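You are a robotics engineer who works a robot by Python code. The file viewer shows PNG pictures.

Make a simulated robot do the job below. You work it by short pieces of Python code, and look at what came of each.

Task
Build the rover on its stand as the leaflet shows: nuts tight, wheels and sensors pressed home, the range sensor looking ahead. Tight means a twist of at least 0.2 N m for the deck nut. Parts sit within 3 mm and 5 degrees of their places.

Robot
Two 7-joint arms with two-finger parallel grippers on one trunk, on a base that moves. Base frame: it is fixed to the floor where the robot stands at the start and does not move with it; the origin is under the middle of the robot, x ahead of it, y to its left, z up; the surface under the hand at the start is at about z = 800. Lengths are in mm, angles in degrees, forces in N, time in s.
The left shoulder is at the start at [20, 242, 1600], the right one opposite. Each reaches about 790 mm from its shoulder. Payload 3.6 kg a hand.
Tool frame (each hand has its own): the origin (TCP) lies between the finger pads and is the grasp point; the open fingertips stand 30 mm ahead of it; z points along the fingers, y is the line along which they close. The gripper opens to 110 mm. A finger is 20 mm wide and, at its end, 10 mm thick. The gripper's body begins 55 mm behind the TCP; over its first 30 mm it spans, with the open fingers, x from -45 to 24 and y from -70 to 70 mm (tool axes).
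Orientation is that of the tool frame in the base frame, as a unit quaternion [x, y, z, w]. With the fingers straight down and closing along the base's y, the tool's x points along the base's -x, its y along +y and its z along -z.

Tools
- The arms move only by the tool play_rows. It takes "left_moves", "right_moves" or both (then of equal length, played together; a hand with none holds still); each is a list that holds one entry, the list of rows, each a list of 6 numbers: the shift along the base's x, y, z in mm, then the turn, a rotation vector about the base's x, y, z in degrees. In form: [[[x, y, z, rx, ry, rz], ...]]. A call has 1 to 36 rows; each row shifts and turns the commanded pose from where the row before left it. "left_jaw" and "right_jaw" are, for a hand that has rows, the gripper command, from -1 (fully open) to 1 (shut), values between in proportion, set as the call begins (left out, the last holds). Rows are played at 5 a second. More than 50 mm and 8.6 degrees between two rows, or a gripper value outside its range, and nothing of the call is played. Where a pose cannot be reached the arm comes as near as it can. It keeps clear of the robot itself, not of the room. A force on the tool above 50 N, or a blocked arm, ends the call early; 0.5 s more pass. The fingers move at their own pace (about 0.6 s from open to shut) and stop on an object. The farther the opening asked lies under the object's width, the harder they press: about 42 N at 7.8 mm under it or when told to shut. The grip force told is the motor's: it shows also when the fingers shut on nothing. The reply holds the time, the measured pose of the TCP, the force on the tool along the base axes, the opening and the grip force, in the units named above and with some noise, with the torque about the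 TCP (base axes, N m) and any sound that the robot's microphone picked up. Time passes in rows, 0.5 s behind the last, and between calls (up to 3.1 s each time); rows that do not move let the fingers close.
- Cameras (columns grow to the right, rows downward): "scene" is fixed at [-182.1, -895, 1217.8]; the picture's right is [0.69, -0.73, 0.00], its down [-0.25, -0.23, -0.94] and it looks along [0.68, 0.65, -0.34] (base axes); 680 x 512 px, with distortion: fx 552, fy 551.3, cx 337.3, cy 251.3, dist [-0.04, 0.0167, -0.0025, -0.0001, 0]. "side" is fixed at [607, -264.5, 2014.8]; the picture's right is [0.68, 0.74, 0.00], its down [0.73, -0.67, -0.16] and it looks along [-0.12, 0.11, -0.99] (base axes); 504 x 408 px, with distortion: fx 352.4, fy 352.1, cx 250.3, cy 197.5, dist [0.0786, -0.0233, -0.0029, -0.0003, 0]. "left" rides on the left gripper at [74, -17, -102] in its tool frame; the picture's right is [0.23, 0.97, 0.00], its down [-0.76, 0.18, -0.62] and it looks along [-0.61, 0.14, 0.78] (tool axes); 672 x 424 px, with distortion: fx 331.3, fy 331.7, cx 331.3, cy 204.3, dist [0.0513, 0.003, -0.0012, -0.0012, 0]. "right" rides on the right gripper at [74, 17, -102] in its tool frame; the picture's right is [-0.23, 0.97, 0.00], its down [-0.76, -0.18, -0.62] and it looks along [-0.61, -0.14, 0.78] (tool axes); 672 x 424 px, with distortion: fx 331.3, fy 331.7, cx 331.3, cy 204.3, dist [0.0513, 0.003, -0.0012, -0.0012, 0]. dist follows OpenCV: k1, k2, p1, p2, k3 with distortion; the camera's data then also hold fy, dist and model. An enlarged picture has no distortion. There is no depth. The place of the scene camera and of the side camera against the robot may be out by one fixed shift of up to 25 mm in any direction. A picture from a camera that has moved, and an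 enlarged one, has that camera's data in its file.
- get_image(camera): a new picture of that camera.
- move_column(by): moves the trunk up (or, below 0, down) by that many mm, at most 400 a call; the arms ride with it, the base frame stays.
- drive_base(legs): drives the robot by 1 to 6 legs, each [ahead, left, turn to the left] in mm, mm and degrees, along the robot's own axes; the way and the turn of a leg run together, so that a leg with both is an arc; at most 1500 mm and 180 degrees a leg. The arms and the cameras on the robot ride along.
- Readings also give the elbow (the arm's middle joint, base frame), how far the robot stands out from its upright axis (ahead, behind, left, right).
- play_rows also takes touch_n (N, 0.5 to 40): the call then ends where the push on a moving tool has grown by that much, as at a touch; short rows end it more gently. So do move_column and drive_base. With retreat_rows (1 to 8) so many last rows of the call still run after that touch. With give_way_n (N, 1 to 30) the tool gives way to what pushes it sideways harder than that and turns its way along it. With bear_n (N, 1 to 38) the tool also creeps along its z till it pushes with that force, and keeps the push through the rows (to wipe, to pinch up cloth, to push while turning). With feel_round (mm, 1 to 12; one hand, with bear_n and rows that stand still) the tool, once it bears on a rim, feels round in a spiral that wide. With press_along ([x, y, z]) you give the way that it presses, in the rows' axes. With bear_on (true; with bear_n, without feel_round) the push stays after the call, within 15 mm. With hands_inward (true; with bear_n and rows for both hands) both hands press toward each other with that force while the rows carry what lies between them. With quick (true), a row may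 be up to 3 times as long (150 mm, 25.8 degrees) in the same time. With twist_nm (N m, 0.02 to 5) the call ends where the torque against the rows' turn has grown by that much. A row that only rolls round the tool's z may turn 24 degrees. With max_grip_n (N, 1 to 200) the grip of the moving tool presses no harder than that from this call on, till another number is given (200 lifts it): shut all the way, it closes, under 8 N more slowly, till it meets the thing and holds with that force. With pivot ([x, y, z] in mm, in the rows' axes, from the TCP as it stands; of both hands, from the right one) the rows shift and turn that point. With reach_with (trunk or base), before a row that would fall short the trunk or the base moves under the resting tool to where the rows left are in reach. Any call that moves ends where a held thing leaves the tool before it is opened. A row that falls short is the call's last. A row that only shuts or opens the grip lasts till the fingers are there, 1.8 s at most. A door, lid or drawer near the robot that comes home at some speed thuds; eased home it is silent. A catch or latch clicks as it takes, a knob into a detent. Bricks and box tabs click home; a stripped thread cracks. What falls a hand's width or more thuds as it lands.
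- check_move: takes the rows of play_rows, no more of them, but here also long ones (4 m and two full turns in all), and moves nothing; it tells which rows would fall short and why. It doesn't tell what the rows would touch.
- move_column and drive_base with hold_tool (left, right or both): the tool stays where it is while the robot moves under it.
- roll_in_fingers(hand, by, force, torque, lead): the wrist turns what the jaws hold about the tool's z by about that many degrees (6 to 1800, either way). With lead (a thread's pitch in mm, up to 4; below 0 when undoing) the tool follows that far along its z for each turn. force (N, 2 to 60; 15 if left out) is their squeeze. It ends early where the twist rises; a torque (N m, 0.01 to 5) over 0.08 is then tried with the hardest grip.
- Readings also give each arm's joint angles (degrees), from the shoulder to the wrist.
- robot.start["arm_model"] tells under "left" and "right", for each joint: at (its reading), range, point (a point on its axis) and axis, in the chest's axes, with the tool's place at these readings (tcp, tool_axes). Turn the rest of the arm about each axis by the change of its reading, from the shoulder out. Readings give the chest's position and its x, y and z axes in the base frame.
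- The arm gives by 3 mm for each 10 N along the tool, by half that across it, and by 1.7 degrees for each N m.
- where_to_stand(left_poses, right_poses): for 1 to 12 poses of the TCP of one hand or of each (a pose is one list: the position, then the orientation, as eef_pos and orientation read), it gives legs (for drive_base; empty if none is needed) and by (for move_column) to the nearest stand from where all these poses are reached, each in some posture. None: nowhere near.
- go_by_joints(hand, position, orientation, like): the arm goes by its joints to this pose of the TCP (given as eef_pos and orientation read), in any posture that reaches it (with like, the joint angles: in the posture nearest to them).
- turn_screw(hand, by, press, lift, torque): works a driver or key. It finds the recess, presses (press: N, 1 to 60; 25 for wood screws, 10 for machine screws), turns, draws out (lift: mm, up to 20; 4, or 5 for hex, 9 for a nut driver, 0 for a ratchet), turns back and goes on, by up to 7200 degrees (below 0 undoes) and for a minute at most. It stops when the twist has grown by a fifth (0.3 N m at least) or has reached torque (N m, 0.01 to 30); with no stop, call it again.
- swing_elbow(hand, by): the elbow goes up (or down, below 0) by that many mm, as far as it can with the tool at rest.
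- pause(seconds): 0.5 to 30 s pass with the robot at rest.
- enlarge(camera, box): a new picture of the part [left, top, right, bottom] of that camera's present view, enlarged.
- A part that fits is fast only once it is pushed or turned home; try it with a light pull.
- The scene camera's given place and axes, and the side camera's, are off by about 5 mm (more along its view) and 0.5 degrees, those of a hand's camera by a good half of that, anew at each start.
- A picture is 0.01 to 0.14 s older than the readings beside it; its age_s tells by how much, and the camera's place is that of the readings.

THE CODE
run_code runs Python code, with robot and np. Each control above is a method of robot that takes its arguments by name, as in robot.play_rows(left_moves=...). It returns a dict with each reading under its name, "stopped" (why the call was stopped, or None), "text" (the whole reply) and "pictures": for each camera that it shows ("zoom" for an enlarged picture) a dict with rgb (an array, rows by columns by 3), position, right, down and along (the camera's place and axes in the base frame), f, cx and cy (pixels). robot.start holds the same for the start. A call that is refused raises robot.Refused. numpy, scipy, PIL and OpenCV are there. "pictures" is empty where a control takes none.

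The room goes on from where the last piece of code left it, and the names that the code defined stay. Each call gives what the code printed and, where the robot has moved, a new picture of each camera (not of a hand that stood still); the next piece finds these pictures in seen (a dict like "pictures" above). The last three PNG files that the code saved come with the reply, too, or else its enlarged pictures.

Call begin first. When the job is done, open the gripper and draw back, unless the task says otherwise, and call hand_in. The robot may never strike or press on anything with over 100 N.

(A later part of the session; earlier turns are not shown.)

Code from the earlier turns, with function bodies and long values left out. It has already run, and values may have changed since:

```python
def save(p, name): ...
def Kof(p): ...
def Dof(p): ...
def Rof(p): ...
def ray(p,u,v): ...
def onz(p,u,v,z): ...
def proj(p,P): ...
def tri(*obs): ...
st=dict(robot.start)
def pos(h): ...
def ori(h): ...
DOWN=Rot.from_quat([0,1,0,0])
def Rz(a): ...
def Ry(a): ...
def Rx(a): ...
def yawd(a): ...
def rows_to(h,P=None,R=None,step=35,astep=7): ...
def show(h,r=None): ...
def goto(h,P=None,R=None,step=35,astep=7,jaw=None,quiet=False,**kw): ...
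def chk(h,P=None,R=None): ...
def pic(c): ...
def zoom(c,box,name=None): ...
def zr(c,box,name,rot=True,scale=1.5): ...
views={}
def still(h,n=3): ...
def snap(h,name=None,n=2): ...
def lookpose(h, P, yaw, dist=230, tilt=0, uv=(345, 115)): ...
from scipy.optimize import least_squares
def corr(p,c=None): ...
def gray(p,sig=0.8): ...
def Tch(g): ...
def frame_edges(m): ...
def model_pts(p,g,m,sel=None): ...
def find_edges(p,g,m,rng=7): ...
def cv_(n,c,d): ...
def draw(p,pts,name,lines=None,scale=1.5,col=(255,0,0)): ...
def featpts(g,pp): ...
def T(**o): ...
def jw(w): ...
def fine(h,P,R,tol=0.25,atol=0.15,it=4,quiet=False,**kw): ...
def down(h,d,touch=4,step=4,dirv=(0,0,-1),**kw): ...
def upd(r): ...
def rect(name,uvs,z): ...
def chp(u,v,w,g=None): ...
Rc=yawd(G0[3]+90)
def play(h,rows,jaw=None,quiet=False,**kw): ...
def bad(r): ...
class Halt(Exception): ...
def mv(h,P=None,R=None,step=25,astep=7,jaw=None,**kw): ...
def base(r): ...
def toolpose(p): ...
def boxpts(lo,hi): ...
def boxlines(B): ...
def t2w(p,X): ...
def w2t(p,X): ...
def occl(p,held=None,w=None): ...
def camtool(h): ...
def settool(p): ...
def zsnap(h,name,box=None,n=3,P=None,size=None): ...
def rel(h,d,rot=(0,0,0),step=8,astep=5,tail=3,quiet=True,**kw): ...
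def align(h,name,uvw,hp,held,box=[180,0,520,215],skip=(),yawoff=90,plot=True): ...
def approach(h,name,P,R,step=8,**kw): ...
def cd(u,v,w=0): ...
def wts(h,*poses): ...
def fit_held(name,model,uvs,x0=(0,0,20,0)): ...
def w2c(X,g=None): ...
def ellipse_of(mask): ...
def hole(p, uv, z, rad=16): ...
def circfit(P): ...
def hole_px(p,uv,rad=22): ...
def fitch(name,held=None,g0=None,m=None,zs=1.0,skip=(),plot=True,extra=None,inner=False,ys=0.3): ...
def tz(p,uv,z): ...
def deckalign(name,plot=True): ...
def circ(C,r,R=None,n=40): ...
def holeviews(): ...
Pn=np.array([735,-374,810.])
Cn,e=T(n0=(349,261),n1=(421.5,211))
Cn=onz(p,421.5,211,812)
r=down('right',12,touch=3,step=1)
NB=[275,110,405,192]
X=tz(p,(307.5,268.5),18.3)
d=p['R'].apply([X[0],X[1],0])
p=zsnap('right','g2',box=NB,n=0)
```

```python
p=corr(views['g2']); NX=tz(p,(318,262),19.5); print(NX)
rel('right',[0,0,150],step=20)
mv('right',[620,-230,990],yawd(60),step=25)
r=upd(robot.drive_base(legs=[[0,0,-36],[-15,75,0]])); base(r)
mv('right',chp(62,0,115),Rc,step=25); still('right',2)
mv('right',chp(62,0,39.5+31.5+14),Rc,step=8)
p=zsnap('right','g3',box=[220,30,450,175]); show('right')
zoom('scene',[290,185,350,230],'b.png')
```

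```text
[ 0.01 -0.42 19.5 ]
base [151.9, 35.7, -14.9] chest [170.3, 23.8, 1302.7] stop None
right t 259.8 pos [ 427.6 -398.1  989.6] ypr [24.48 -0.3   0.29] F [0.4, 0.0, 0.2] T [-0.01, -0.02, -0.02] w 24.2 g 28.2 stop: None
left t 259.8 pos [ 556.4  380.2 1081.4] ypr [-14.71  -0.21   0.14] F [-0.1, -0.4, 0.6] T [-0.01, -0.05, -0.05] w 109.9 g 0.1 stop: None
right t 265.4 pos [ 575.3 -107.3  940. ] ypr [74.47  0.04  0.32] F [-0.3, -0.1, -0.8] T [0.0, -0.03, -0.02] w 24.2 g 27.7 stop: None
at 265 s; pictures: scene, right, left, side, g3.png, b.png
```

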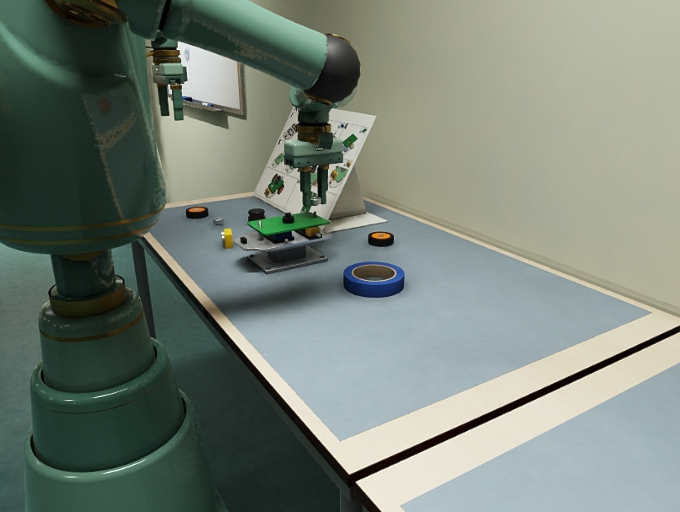

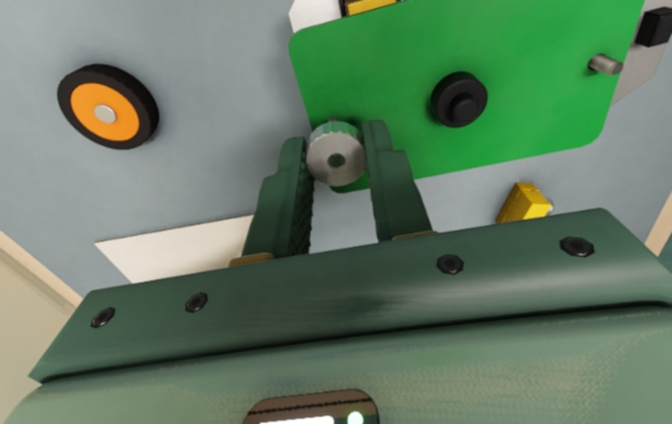

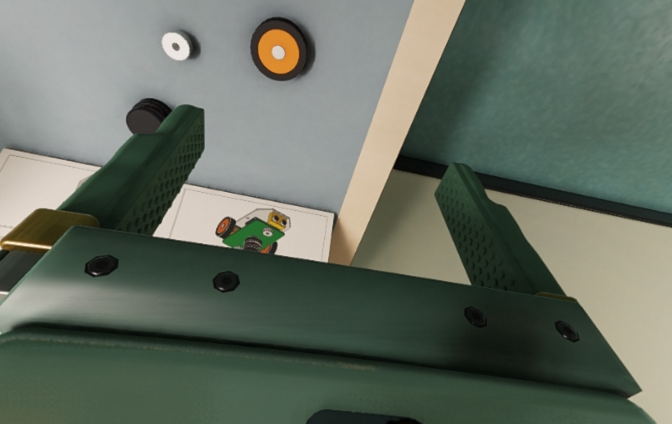

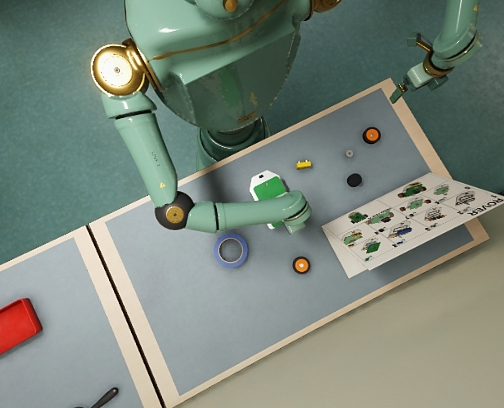

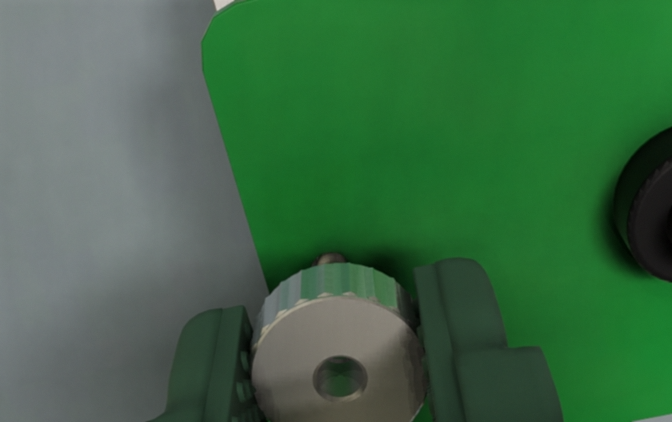

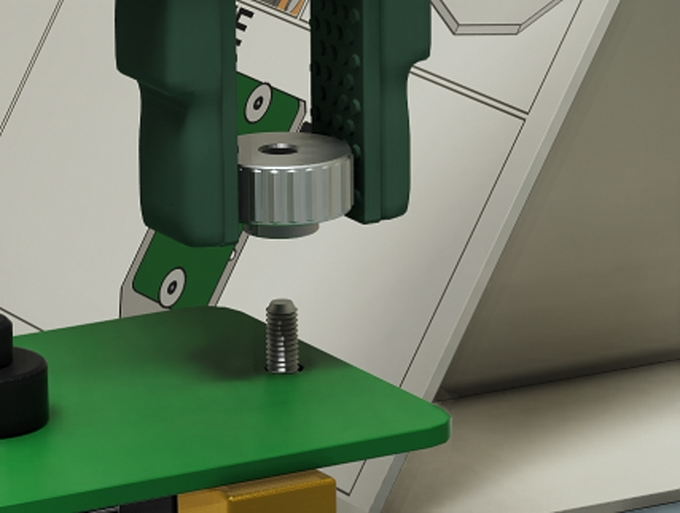

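```python
rel('right',cd(0,14,0),step=5,tail=4)
p=zsnap('right','s1',box=[270,70,410,158],n=0)
p=zsnap('right','s2',box=[250,0,660,259],n=0)
```

```text
at 267 s; pictures: scene, right, side, s1.png, s2.png
```

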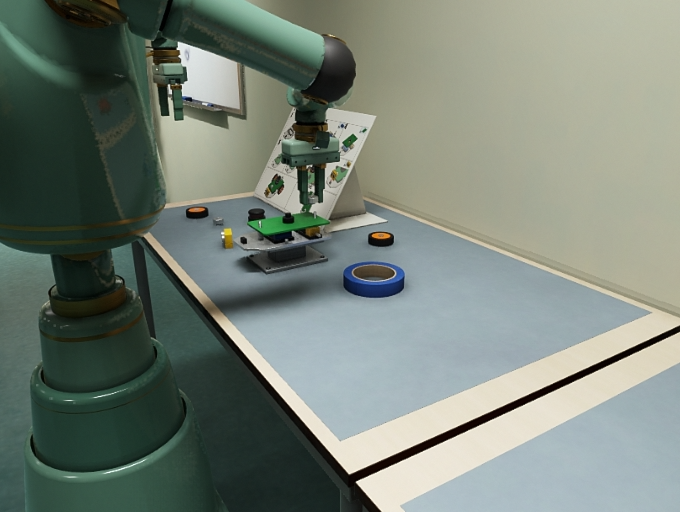

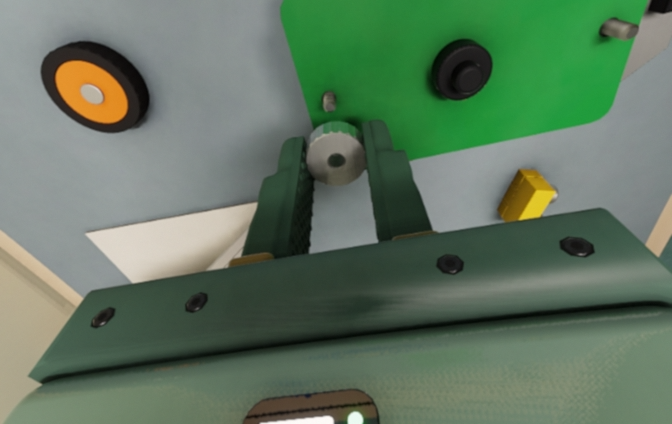

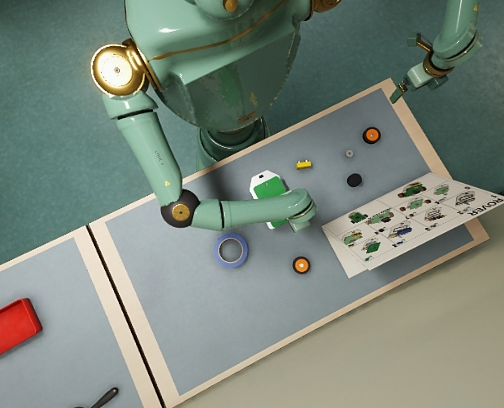

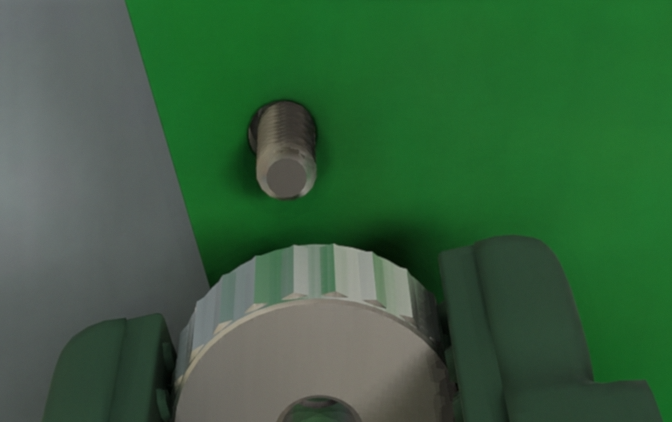

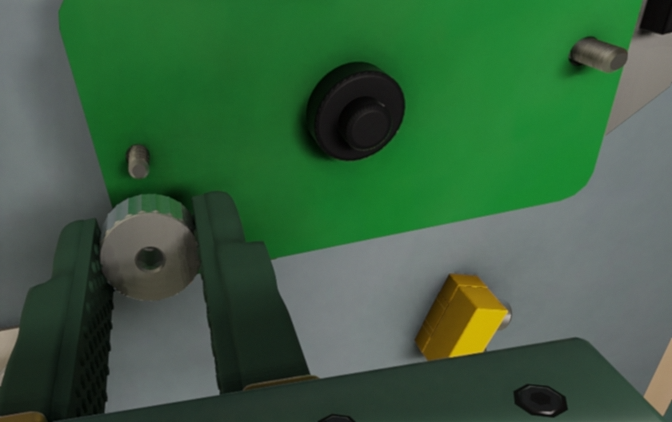

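```python
p1=corr(views['s1']); p2=corr(views['s2'])
for z in (893,893.8,894.6):
    a=onz(p1,286.5,178,z); b=onz(p2,619,60,z); print(z,a,np.linalg.norm(a-b))
Sr=onz(p1,286.5,178,893.8); d=Sr-t2w(p1,[0,-0.3,31.5]); print(d, (DOWN*p1['R'].inv()).as_rotvec(degrees=True), p1['R'].apply([0,0,1]))
rel('right',[d[0],d[1],0],step=5,tail=3)
rel('right',[0,0,d[2]+5],step=3,tail=3,touch_n=3)
zoom('scene',[290,185,350,230],'a.png')
r=down('right',12,touch=3,step=1)
zoom('scene',[290,185,350,230],'b.png')
```

```text
893 [ 576.86 -107.94  893.  ] 124.85070697521657
893.8 [ 576.7  -108.22  893.8 ] 124.1912324298928
894.6 [ 576.54 -108.51  894.6 ] 123.53175788456892
[ -3.81 -13.36 -13.75] [ -0.42  -0.06 -74.5 ] [-0.  0. -1.]
right t 271.6 pos [ 577.1 -108.2  925.4] ypr [74.47 -0.21  0.27] F [0.4, 0.7, 2.0] T [0.01, -0.03, -0.01] w 24.2 g 28.3 stop: stopped in row 7 (right hand): the force on the tool changed by as much as was asked; the commanded pose now lies on the row's line, as far along as the tool got
   | right joints allow a turn about the tool's z of: [160.0, -180.0]
   | stopped in row 7 (right hand): the force on the tool changed by as much as was asked; the commanded pose now lies on the row's line, as far along as the tool got
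at 272 s; pictures: scene, right, side, a.png, b.png
```

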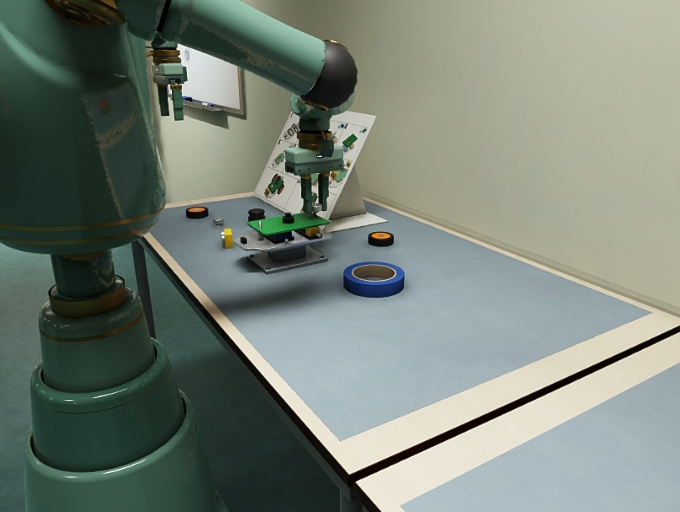

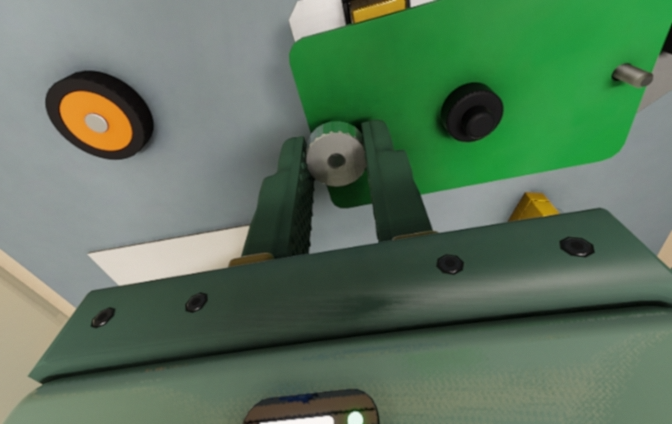

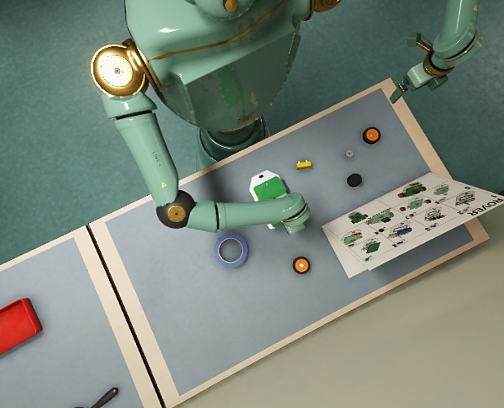

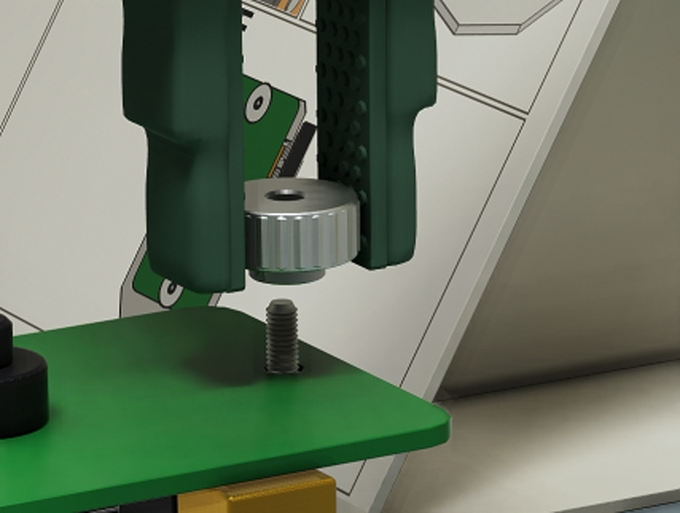

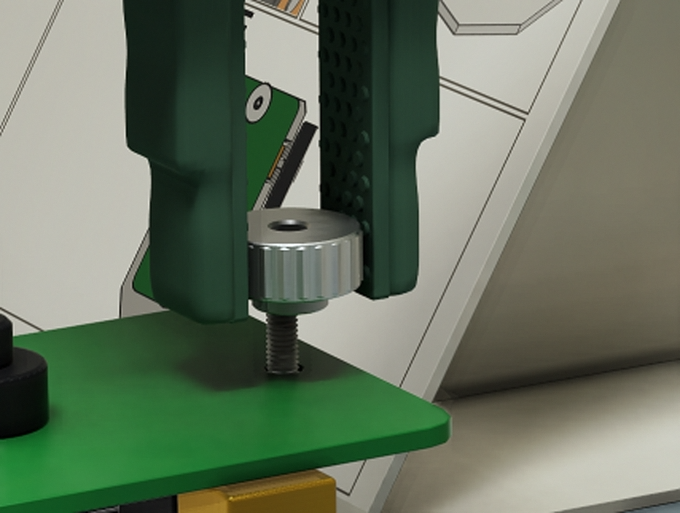

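```python
p=corr(views['g2']); NX=tz(p,(318,262),16.8); print(NX)
rel('right',[0,0,1.5],tail=1)
rel('right',cd(-0.5,1.6,0),tail=3)
zoom('scene',[300,195,336,222],'a.png')
r=down('right',8,touch=3,step=0.7)
zoom('scene',[300,195,336,222],'b.png')
```

```text
[ 1.6  -0.08 16.8 ]
right t 275.0 pos [ 576.5 -106.4  924.5] ypr [74.47 -0.21  0.27] F [1.6, -0.3, 1.2] T [0.02, -0.03, 0.0] w 24.2 g 27.9 stop: stopped in row 6 (right hand): the force on the tool changed by as much as was asked; the commanded pose now lies on the row's line, as far along as the tool got
   | right joints allow a turn about the tool's z of: [160.0, -180.0]
   | stopped in row 6 (right hand): the force on the tool changed by as much as was asked; the commanded pose now lies on the row's line, as far along as the tool got
at 275 s; pictures: scene, side, a.png, b.png
```

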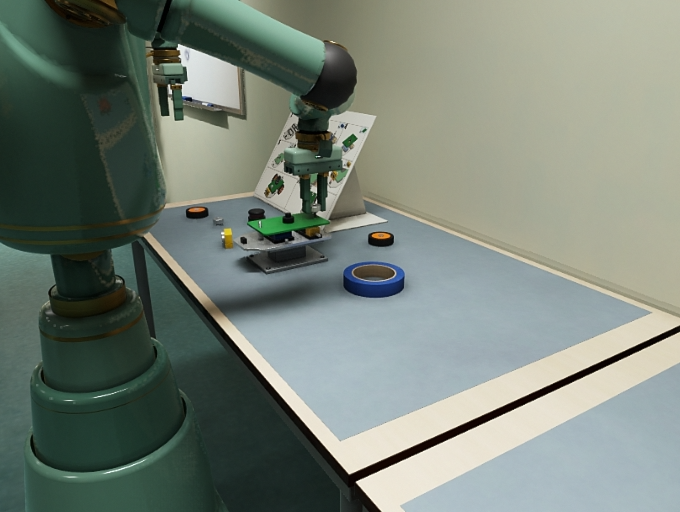

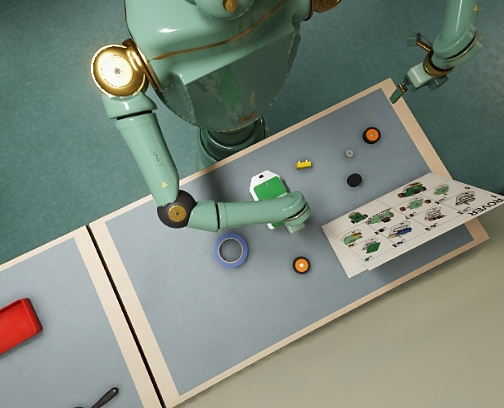

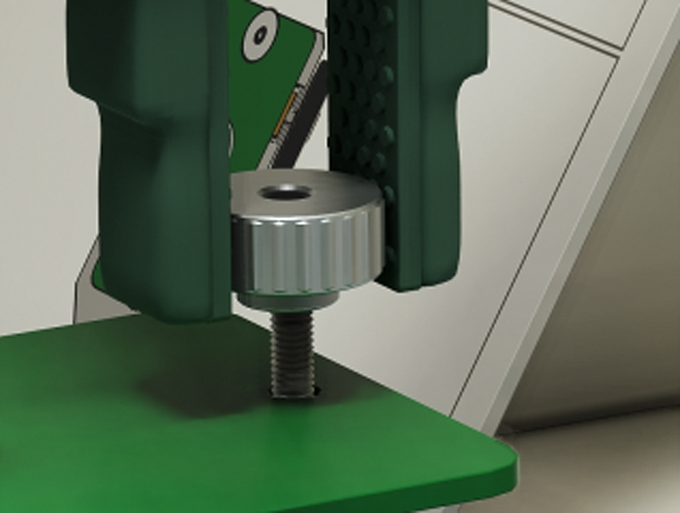

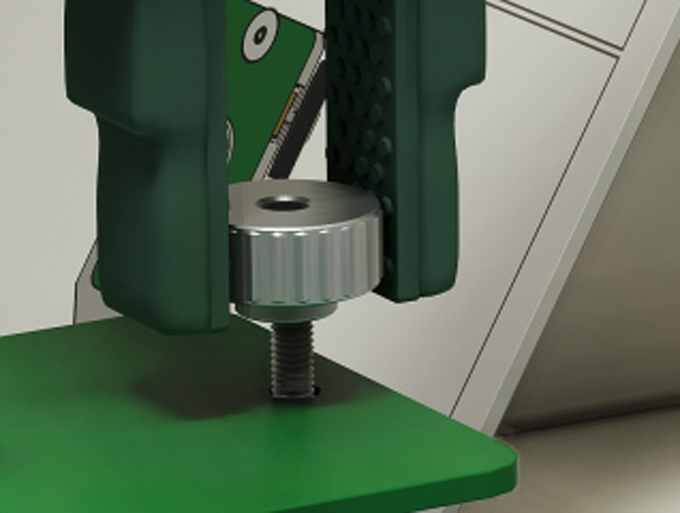

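```python
def mf(h): return np.array(st.get(h+'_mean force'))
r=play('right',[[0.3,-0.1,0,0,0,0]]*2+[[0]*6]*8,bear_n=4,bear_on=True); print(mf('right'))
zoom('scene',[300,195,336,222],'a.png')
p=zsnap('right','s2',box=[250,0,660,259],n=0); print(p['tcp'])
```

```text
right t 277.1 pos [ 577.  -107.3  916. ] ypr [74.47 -0.07  0.09] F [0.9, -2.8, 4.7] T [-0.04, -0.02, -0.03] w 24.2 g 27.6 stop: None
   | right joints allow a turn about the tool's z of: [160.0, -180.0]
[0.8  0.11 0.61]
[ 578.35 -107.74  916.42]
at 277 s; pictures: scene, right, side, a.png, s2.png
```

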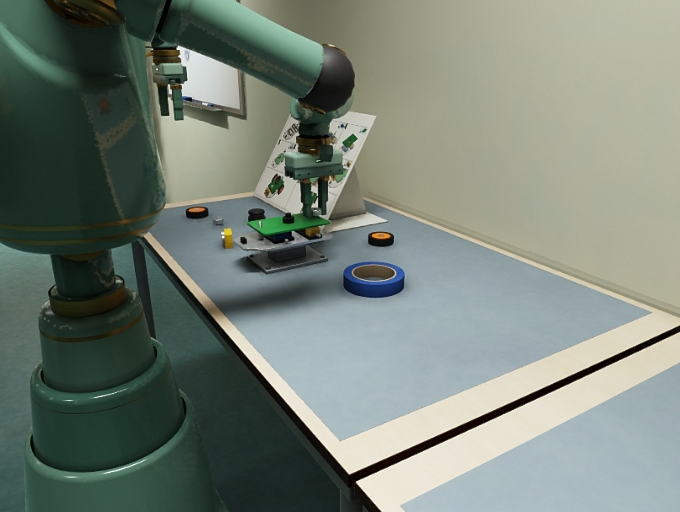

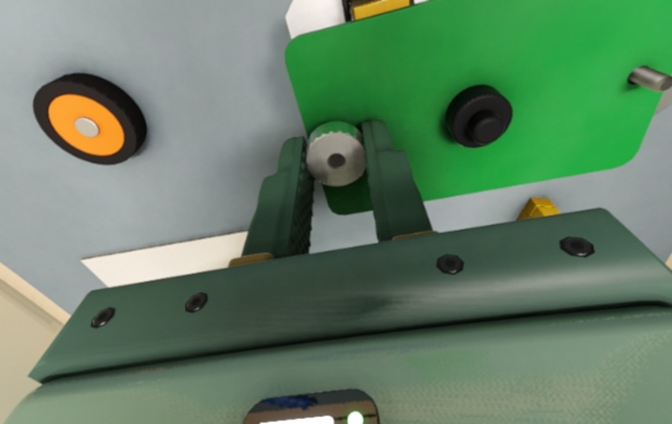

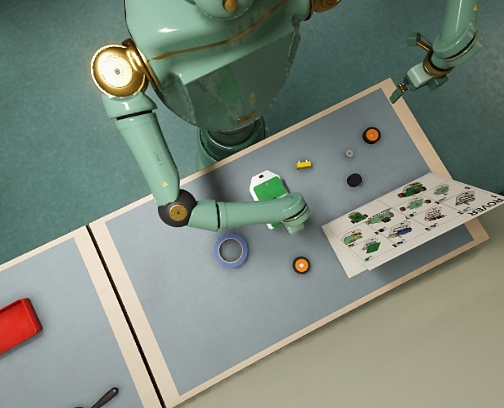

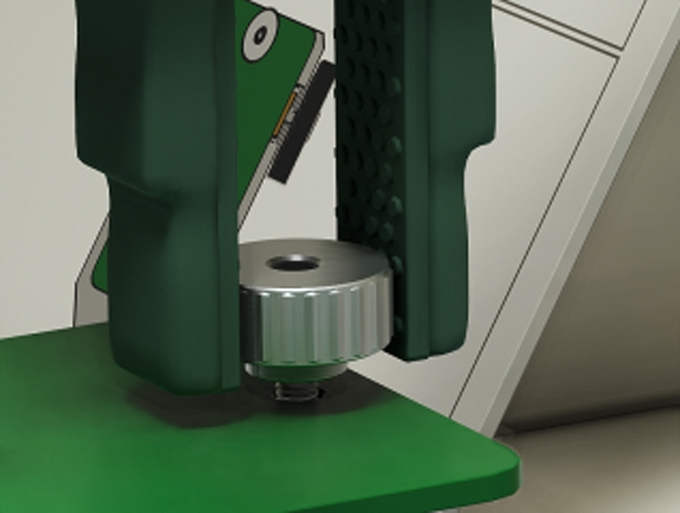

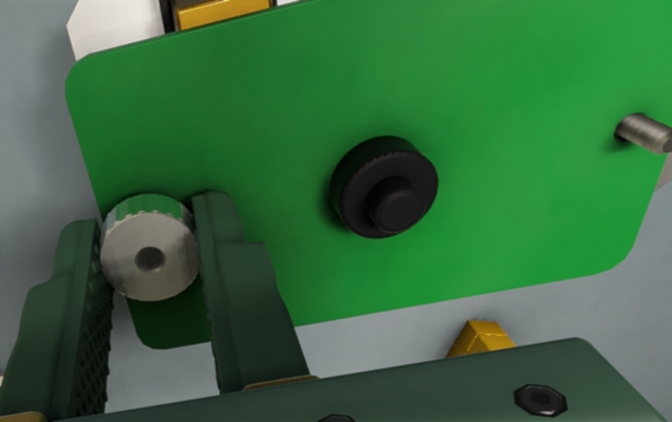

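```python
play('right',[[0]*6]*4,jaw=jw(38))
rel('right',cd(0,-1.6,0.3),tail=3)
p=zsnap('right','g1',box=NB,n=0); print(p['tcp'])
play('right',[[0,0,0,0,0,15]]*10+[[0]*6]*3)
p=zsnap('right','g2',box=NB,n=0); print(p['tcp'])
```

```text
right t 278.3 pos [ 577.4 -105.7  914.5] ypr [74.47 -0.07  0.09] F [-0.6, -0.2, -0.4] T [0.02, -0.01, 0.02] w 38.5 g 0.0 stop: None
   | right joints allow a turn about the tool's z of: [160.0, -180.0]
[ 575.1  -108.45  913.79]
right t 281.9 pos [ 577.  -106.7  914.3] ypr [-135.69   -0.04    0.11] F [0.5, 0.5, -0.5] T [-0.04, 0.01, 0.0] w 38.5 g 0.1 stop: None
   | right joints allow a turn about the tool's z of: [310.0, -30.0]
[ 574.85 -109.34  913.47]
at 282 s; pictures: scene, right, side, g1.png, g2.png
```

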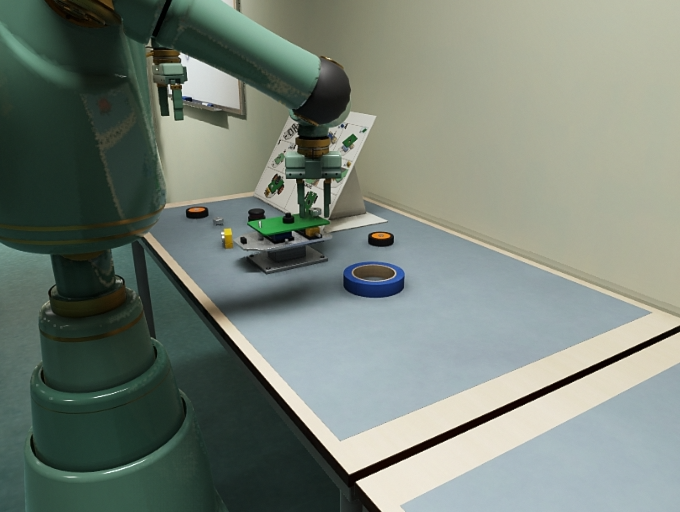

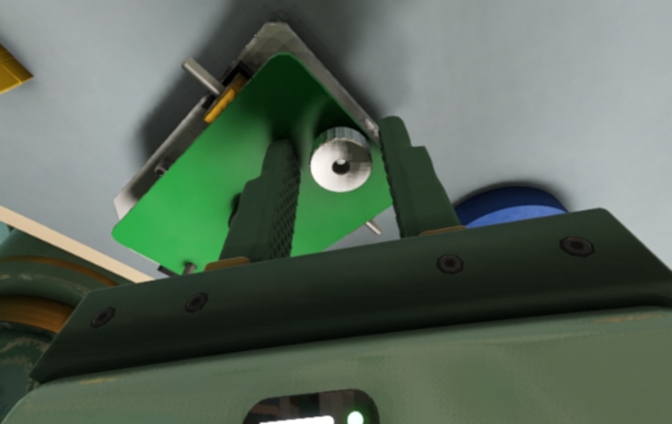

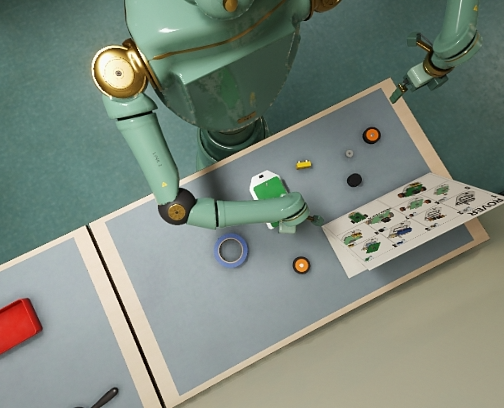

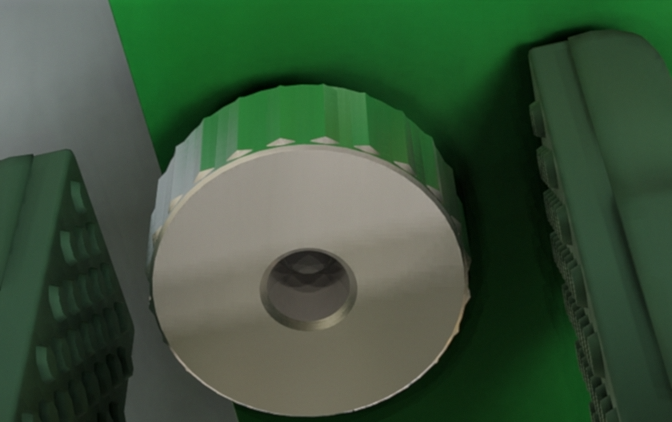

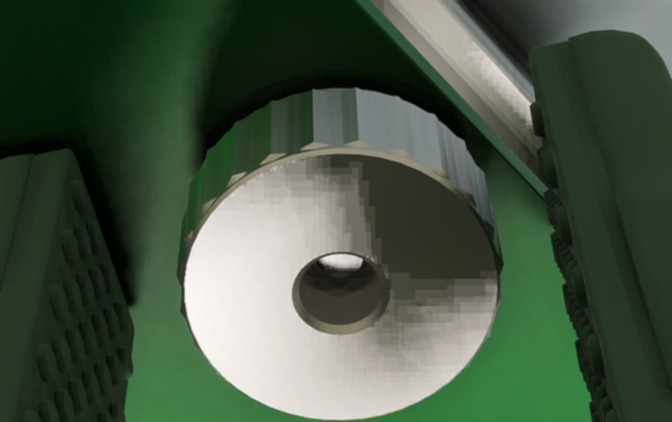

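```python
def nutoff(n1,uv1,n2,uv2):
    p1,p2=corr(views[n1]),corr(views[n2])
    f=lambda z:(p1['R'].apply(tz(p1,uv1,z[0])*[1,1,0])-p2['R'].apply(tz(p2,uv2,z[0])*[1,1,0]))[:2]
    s=least_squares(f,[15.]); z=s.x[0]; a=p1['R'].apply(tz(p1,uv1,z)*[1,1,0]); b=p2['R'].apply(tz(p2,uv2,z)*[1,1,0]); print('z',z,a,b); return (a+b)/2,z
d,z=nutoff('g1',(308.5,289),'g2',(341,293))
rel('right',[d[0],d[1],2.8],tail=3)
p=zsnap('right','g2',box=NB,n=0)
play('right',[[0]*6]*6,jaw=1,max_grip_n=20); print(mf('right'))
SB=[300,200,336,227]
zoom('scene',SB,'a.png')
```

```text
z 14.201005015314385 [ 0.83 -1.08 -0.01] [ 0.88 -1.13  0.  ]
right t 285.2 pos [ 576.7 -109.3  917. ] ypr [-135.84   -0.11   -0.04] F [-1.2, 0.1, 0.1] T [0.04, -0.07, 0.0] w 24.5 g 20.5 stop: None
   | right joints allow a turn about the tool's z of: [310.0, -30.0]
[-0.75 -0.14  0.07]
at 285 s; pictures: scene, right, side, g2.png, a.png
```

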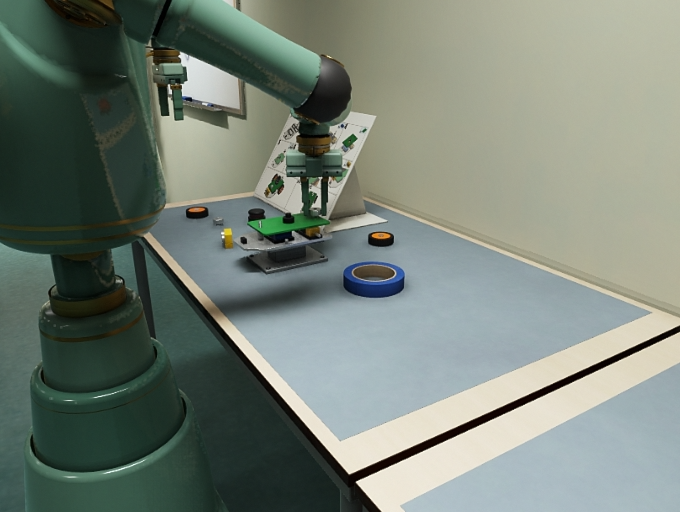

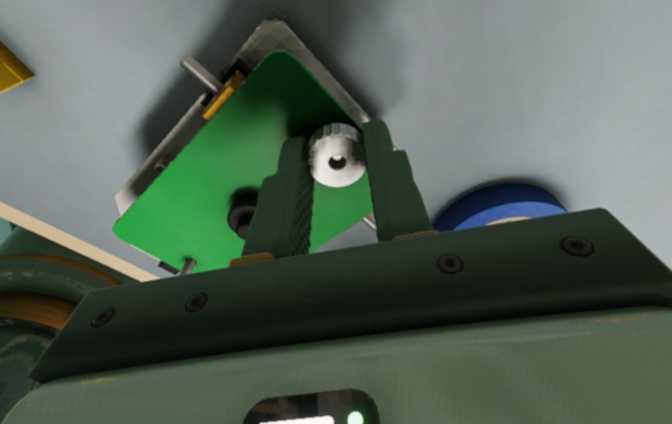

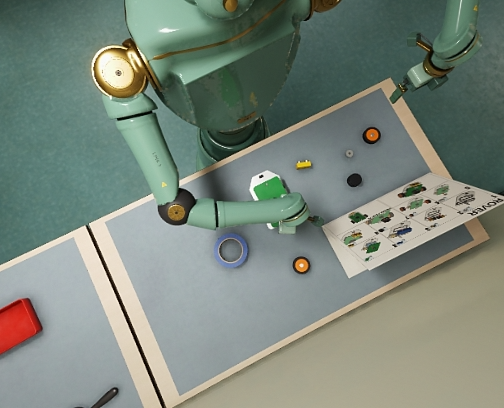

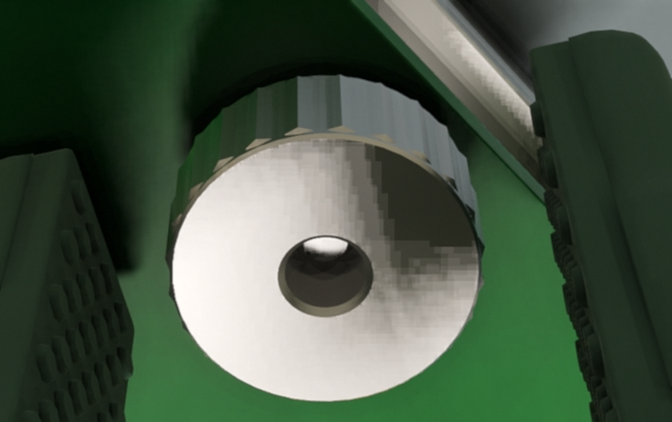

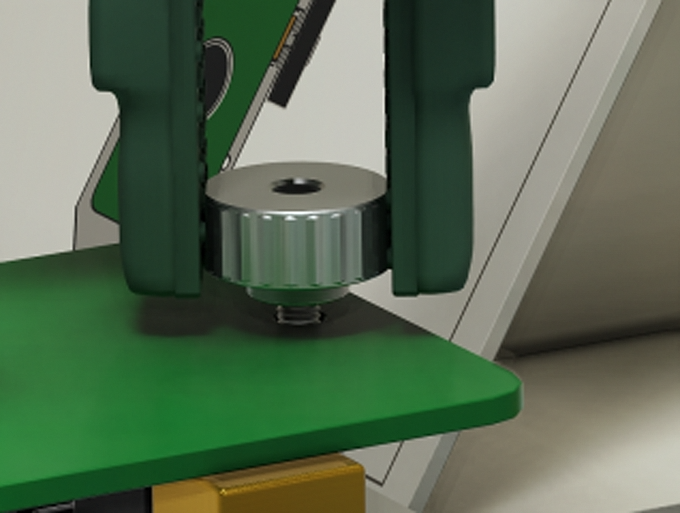

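```python
r=play('right',[[0,0,0,0,0,-9.5]]*30+[[0]*6]*3,bear_n=3,twist_nm=0.15); print(mf('right'))
zoom('scene',SB,'b.png')
p=zsnap('right','g2',box=NB,n=0); print(p['tcp'])
```

```text
right t 292.1 pos [ 577.5 -109.9  916.6] ypr [-60.83   0.02   0.26] F [0.0, -1.5, 1.1] T [0.0, -0.03, 0.0] w 24.5 g 20.4 stop: None
   | right joints allow a turn about the tool's z of: [30.0, -310.0]
[-1.38 -1.21  3.01]
[ 577.03 -110.5   916.  ]
at 292 s; pictures: scene, right, side, b.png, g2.png
```

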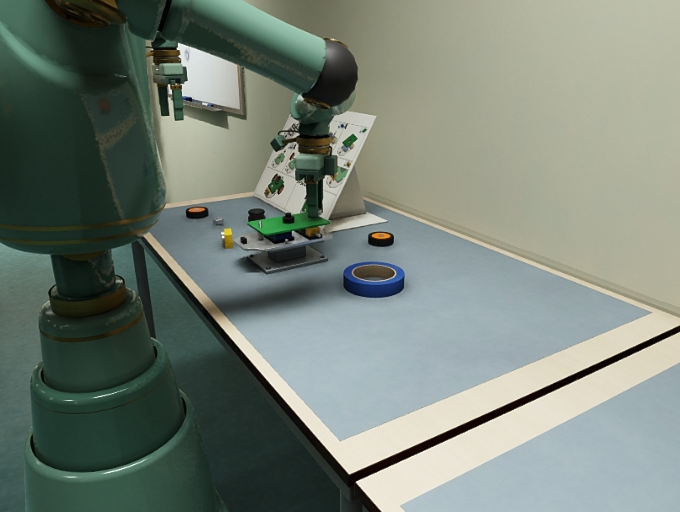

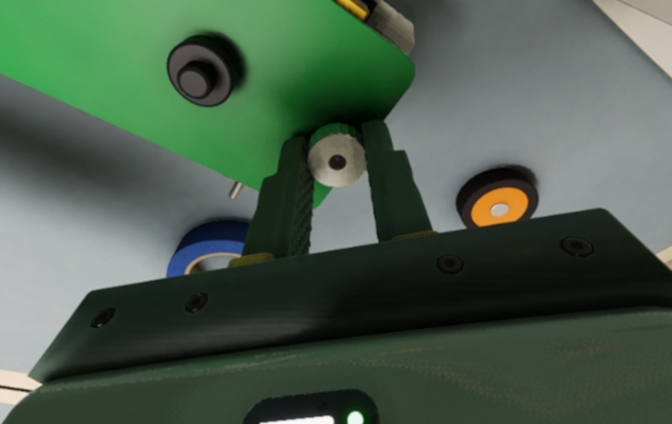

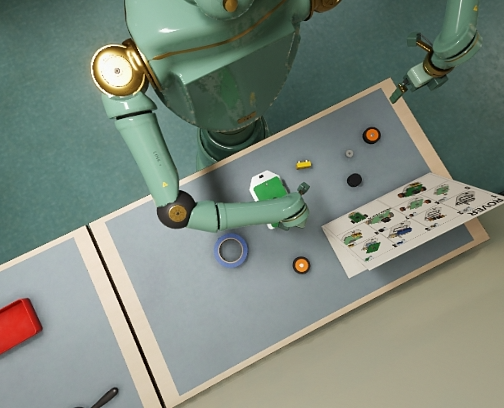

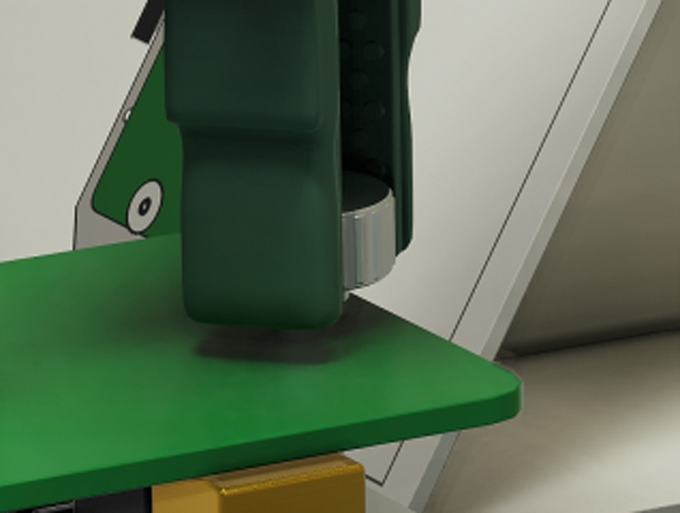

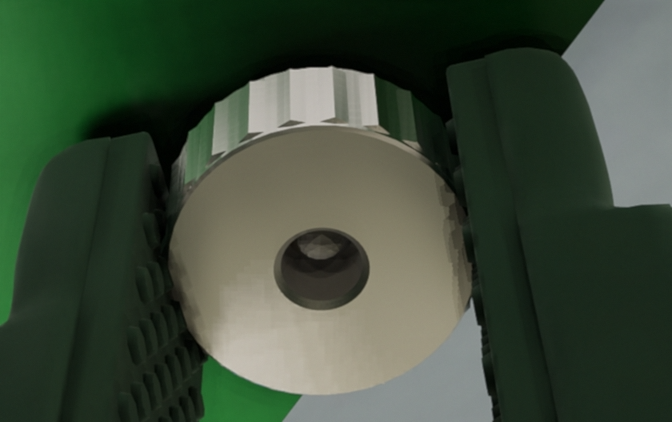

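```python
play('right',[[0]*6]*3,jaw=jw(34),quiet=True)
play('right',[[0,0,0,0,0,20]]*5+[[0]*6]*3,quiet=True)
zoom('scene',SB,'a.png')
r=upd(robot.roll_in_fingers(hand='right',by=360,force=20,torque=0.3,lead=1.0)); show('right',r)
zoom('scene',SB,'b.png')
```

```text
right t 320.0 pos [ 577.  -110.1  915. ] ypr [39.01  0.07  0.15] F [-1.5, -0.3, 0.2] T [0.01, -0.04, 0.01] w 39.1 g 0.0 stop: None
   | fingers rolled: 360.0
   | strokes: 4
at 320 s; pictures: scene, right, side, a.png, b.png
```

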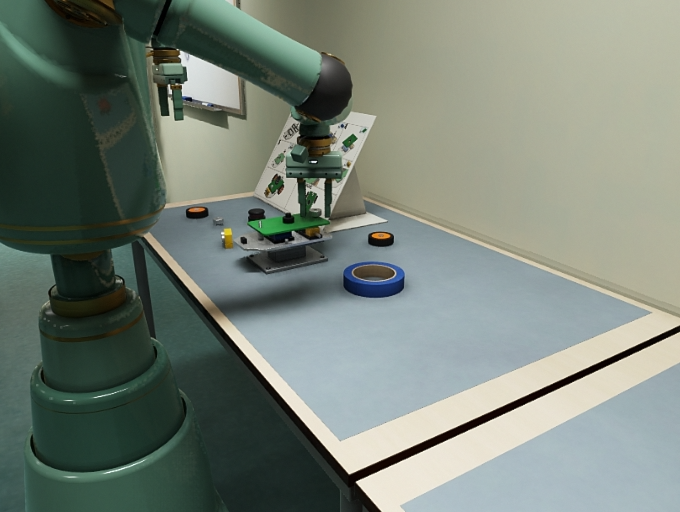

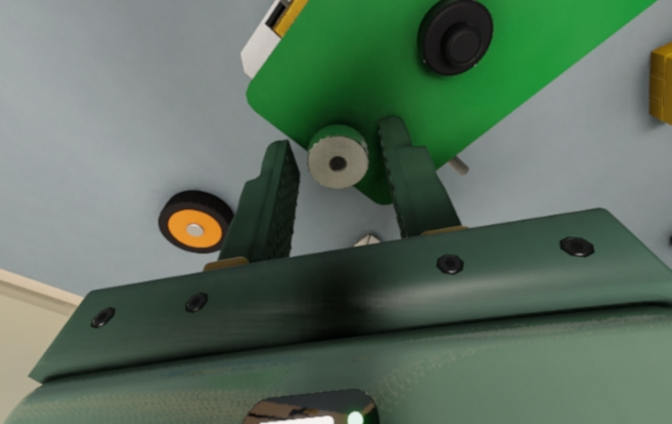

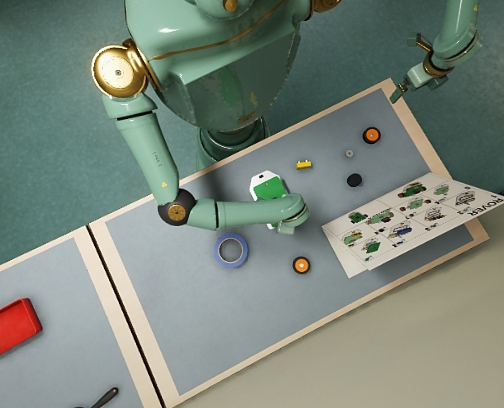

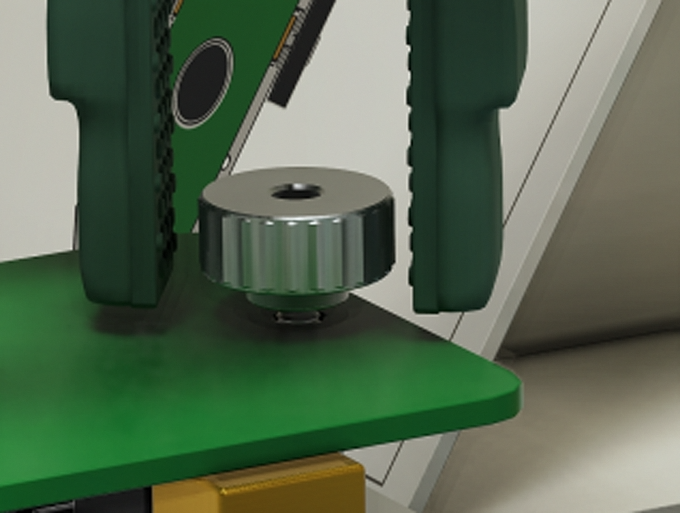

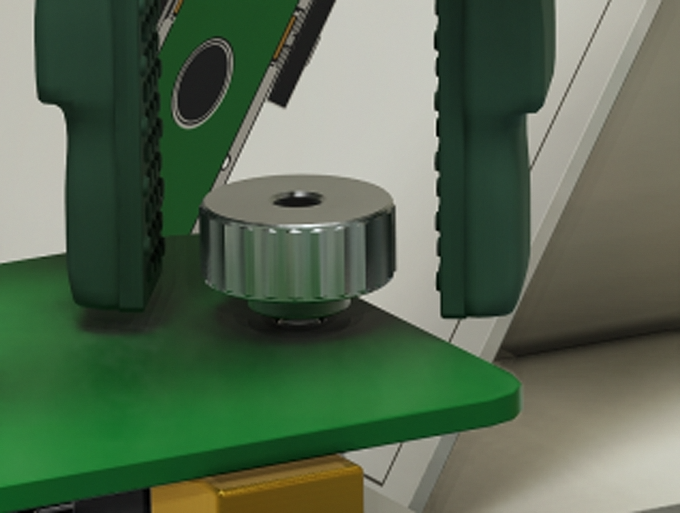

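```python
rel('right',[0,0,0.8],tail=2)
r=upd(robot.roll_in_fingers(hand='right',by=1080,force=20,torque=0.3,lead=1.0)); show('right',r)
zoom('scene',SB,'b.png')
```

```text
right t 398.2 pos [ 576.2 -107.9  913.5] ypr [73.01 -0.2   0.28] F [-0.2, 1.2, 0.1] T [-0.02, 0.01, -0.03] w 39.2 g 0.0 stop: the twist at the wrist rose to the torque asked for
   | fingers rolled: 833.0
   | strokes: 10
   | stopped: the twist at the wrist rose to the torque asked for
at 398 s; pictures: scene, right, side, b.png
```

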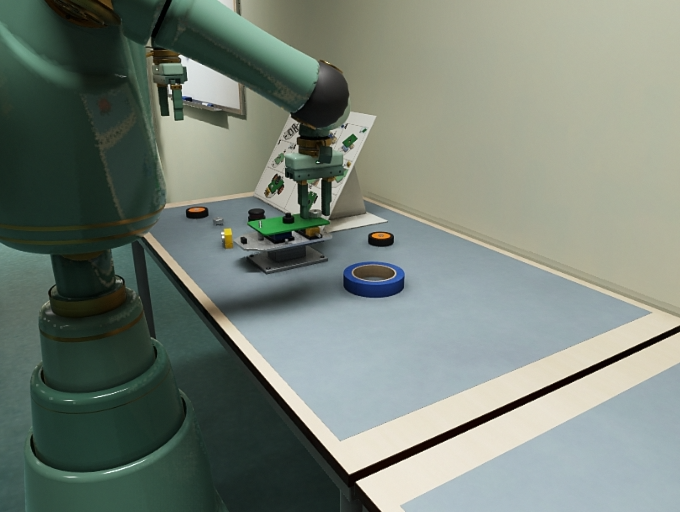

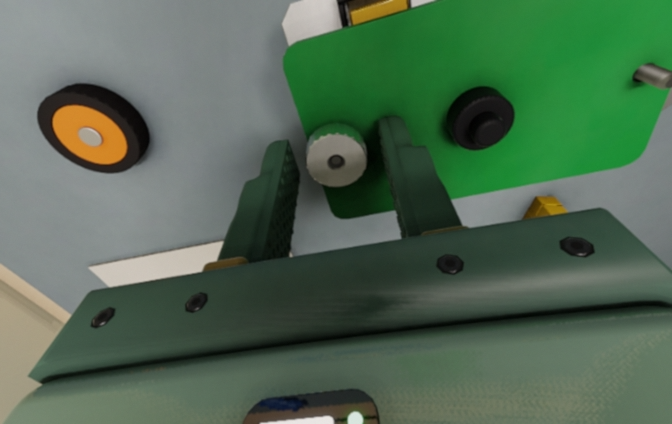

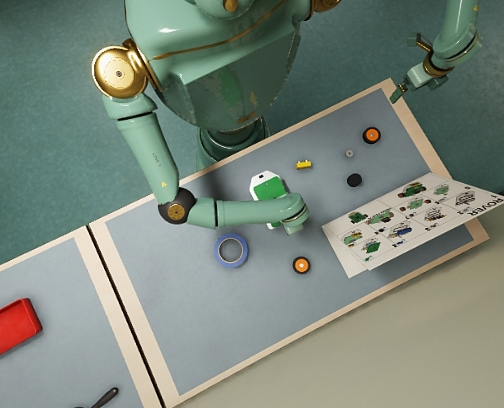

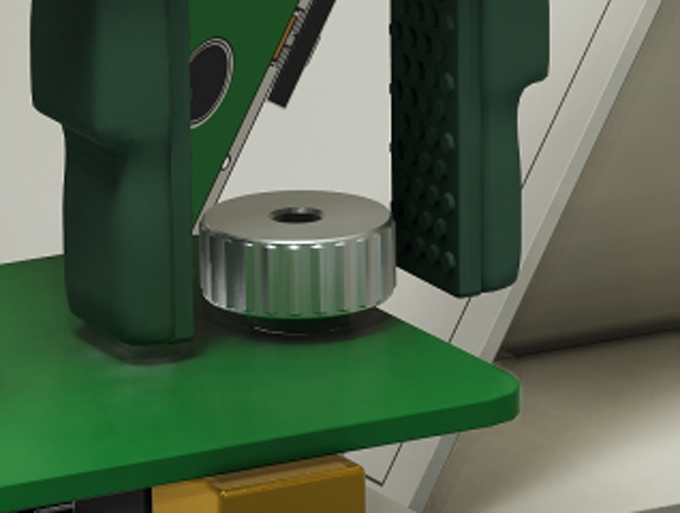

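```python
def twistcheck(h,limit=0.3,maxdeg=14):
    play(h,[[0]*6]*7,jaw=1,max_grip_n=200,quiet=True)
    t0=np.mean([still(h,1)[h+'_wrist_torque'][2] for k in range(4)]); print('start',t0,st[h+'_grasp_force'],st[h+'_grip_width'],st[h+'_contact_force'])
    a=0
    while a<maxdeg:
        r=play(h,[[0,0,0,0,0,-0.6]]+[[0]*6]*2,quiet=True); a+=0.6
        t=np.mean([r[h+'_wrist_torque'][2],still(h,1)[h+'_wrist_torque'][2]]); print(round(a,1),round(t-t0,3),st[h+'_joint angles'][6])
        if t-t0>limit or r['stopped']: break
    play(h,[[0]*6]*4,jaw=jw(40),quiet=True)
twistcheck('right',0.28)
zoom('scene',SB,'b.png')
```

```text
start -0.0075 42.4 24.0 [-1.2, -1.2, 1.3]
0.6 0.073 10.1
1.2 0.113 10.5
1.8 0.128 11.4
2.4 0.108 11.8
3.0 0.148 12.6
3.6 0.138 13.0
4.2 0.138 13.8
4.8 0.113 14.2
5.4 0.132 15.0
6.0 0.113 15.4
6.6 0.118 16.1
7.2 0.103 16.6
7.8 0.138 17.3
8.4 0.118 17.8
9.0 0.188 18.7
9.6 0.138 19.1
10.2 0.148 19.7
10.8 0.122 20.4
11.4 0.132 20.7
12.0 0.152 21.7
12.6 0.202 22.2
13.2 0.192 22.8
13.8 0.143 23.5
14.4 0.122 23.8
at 428 s; pictures: scene, right, side, b.png
```

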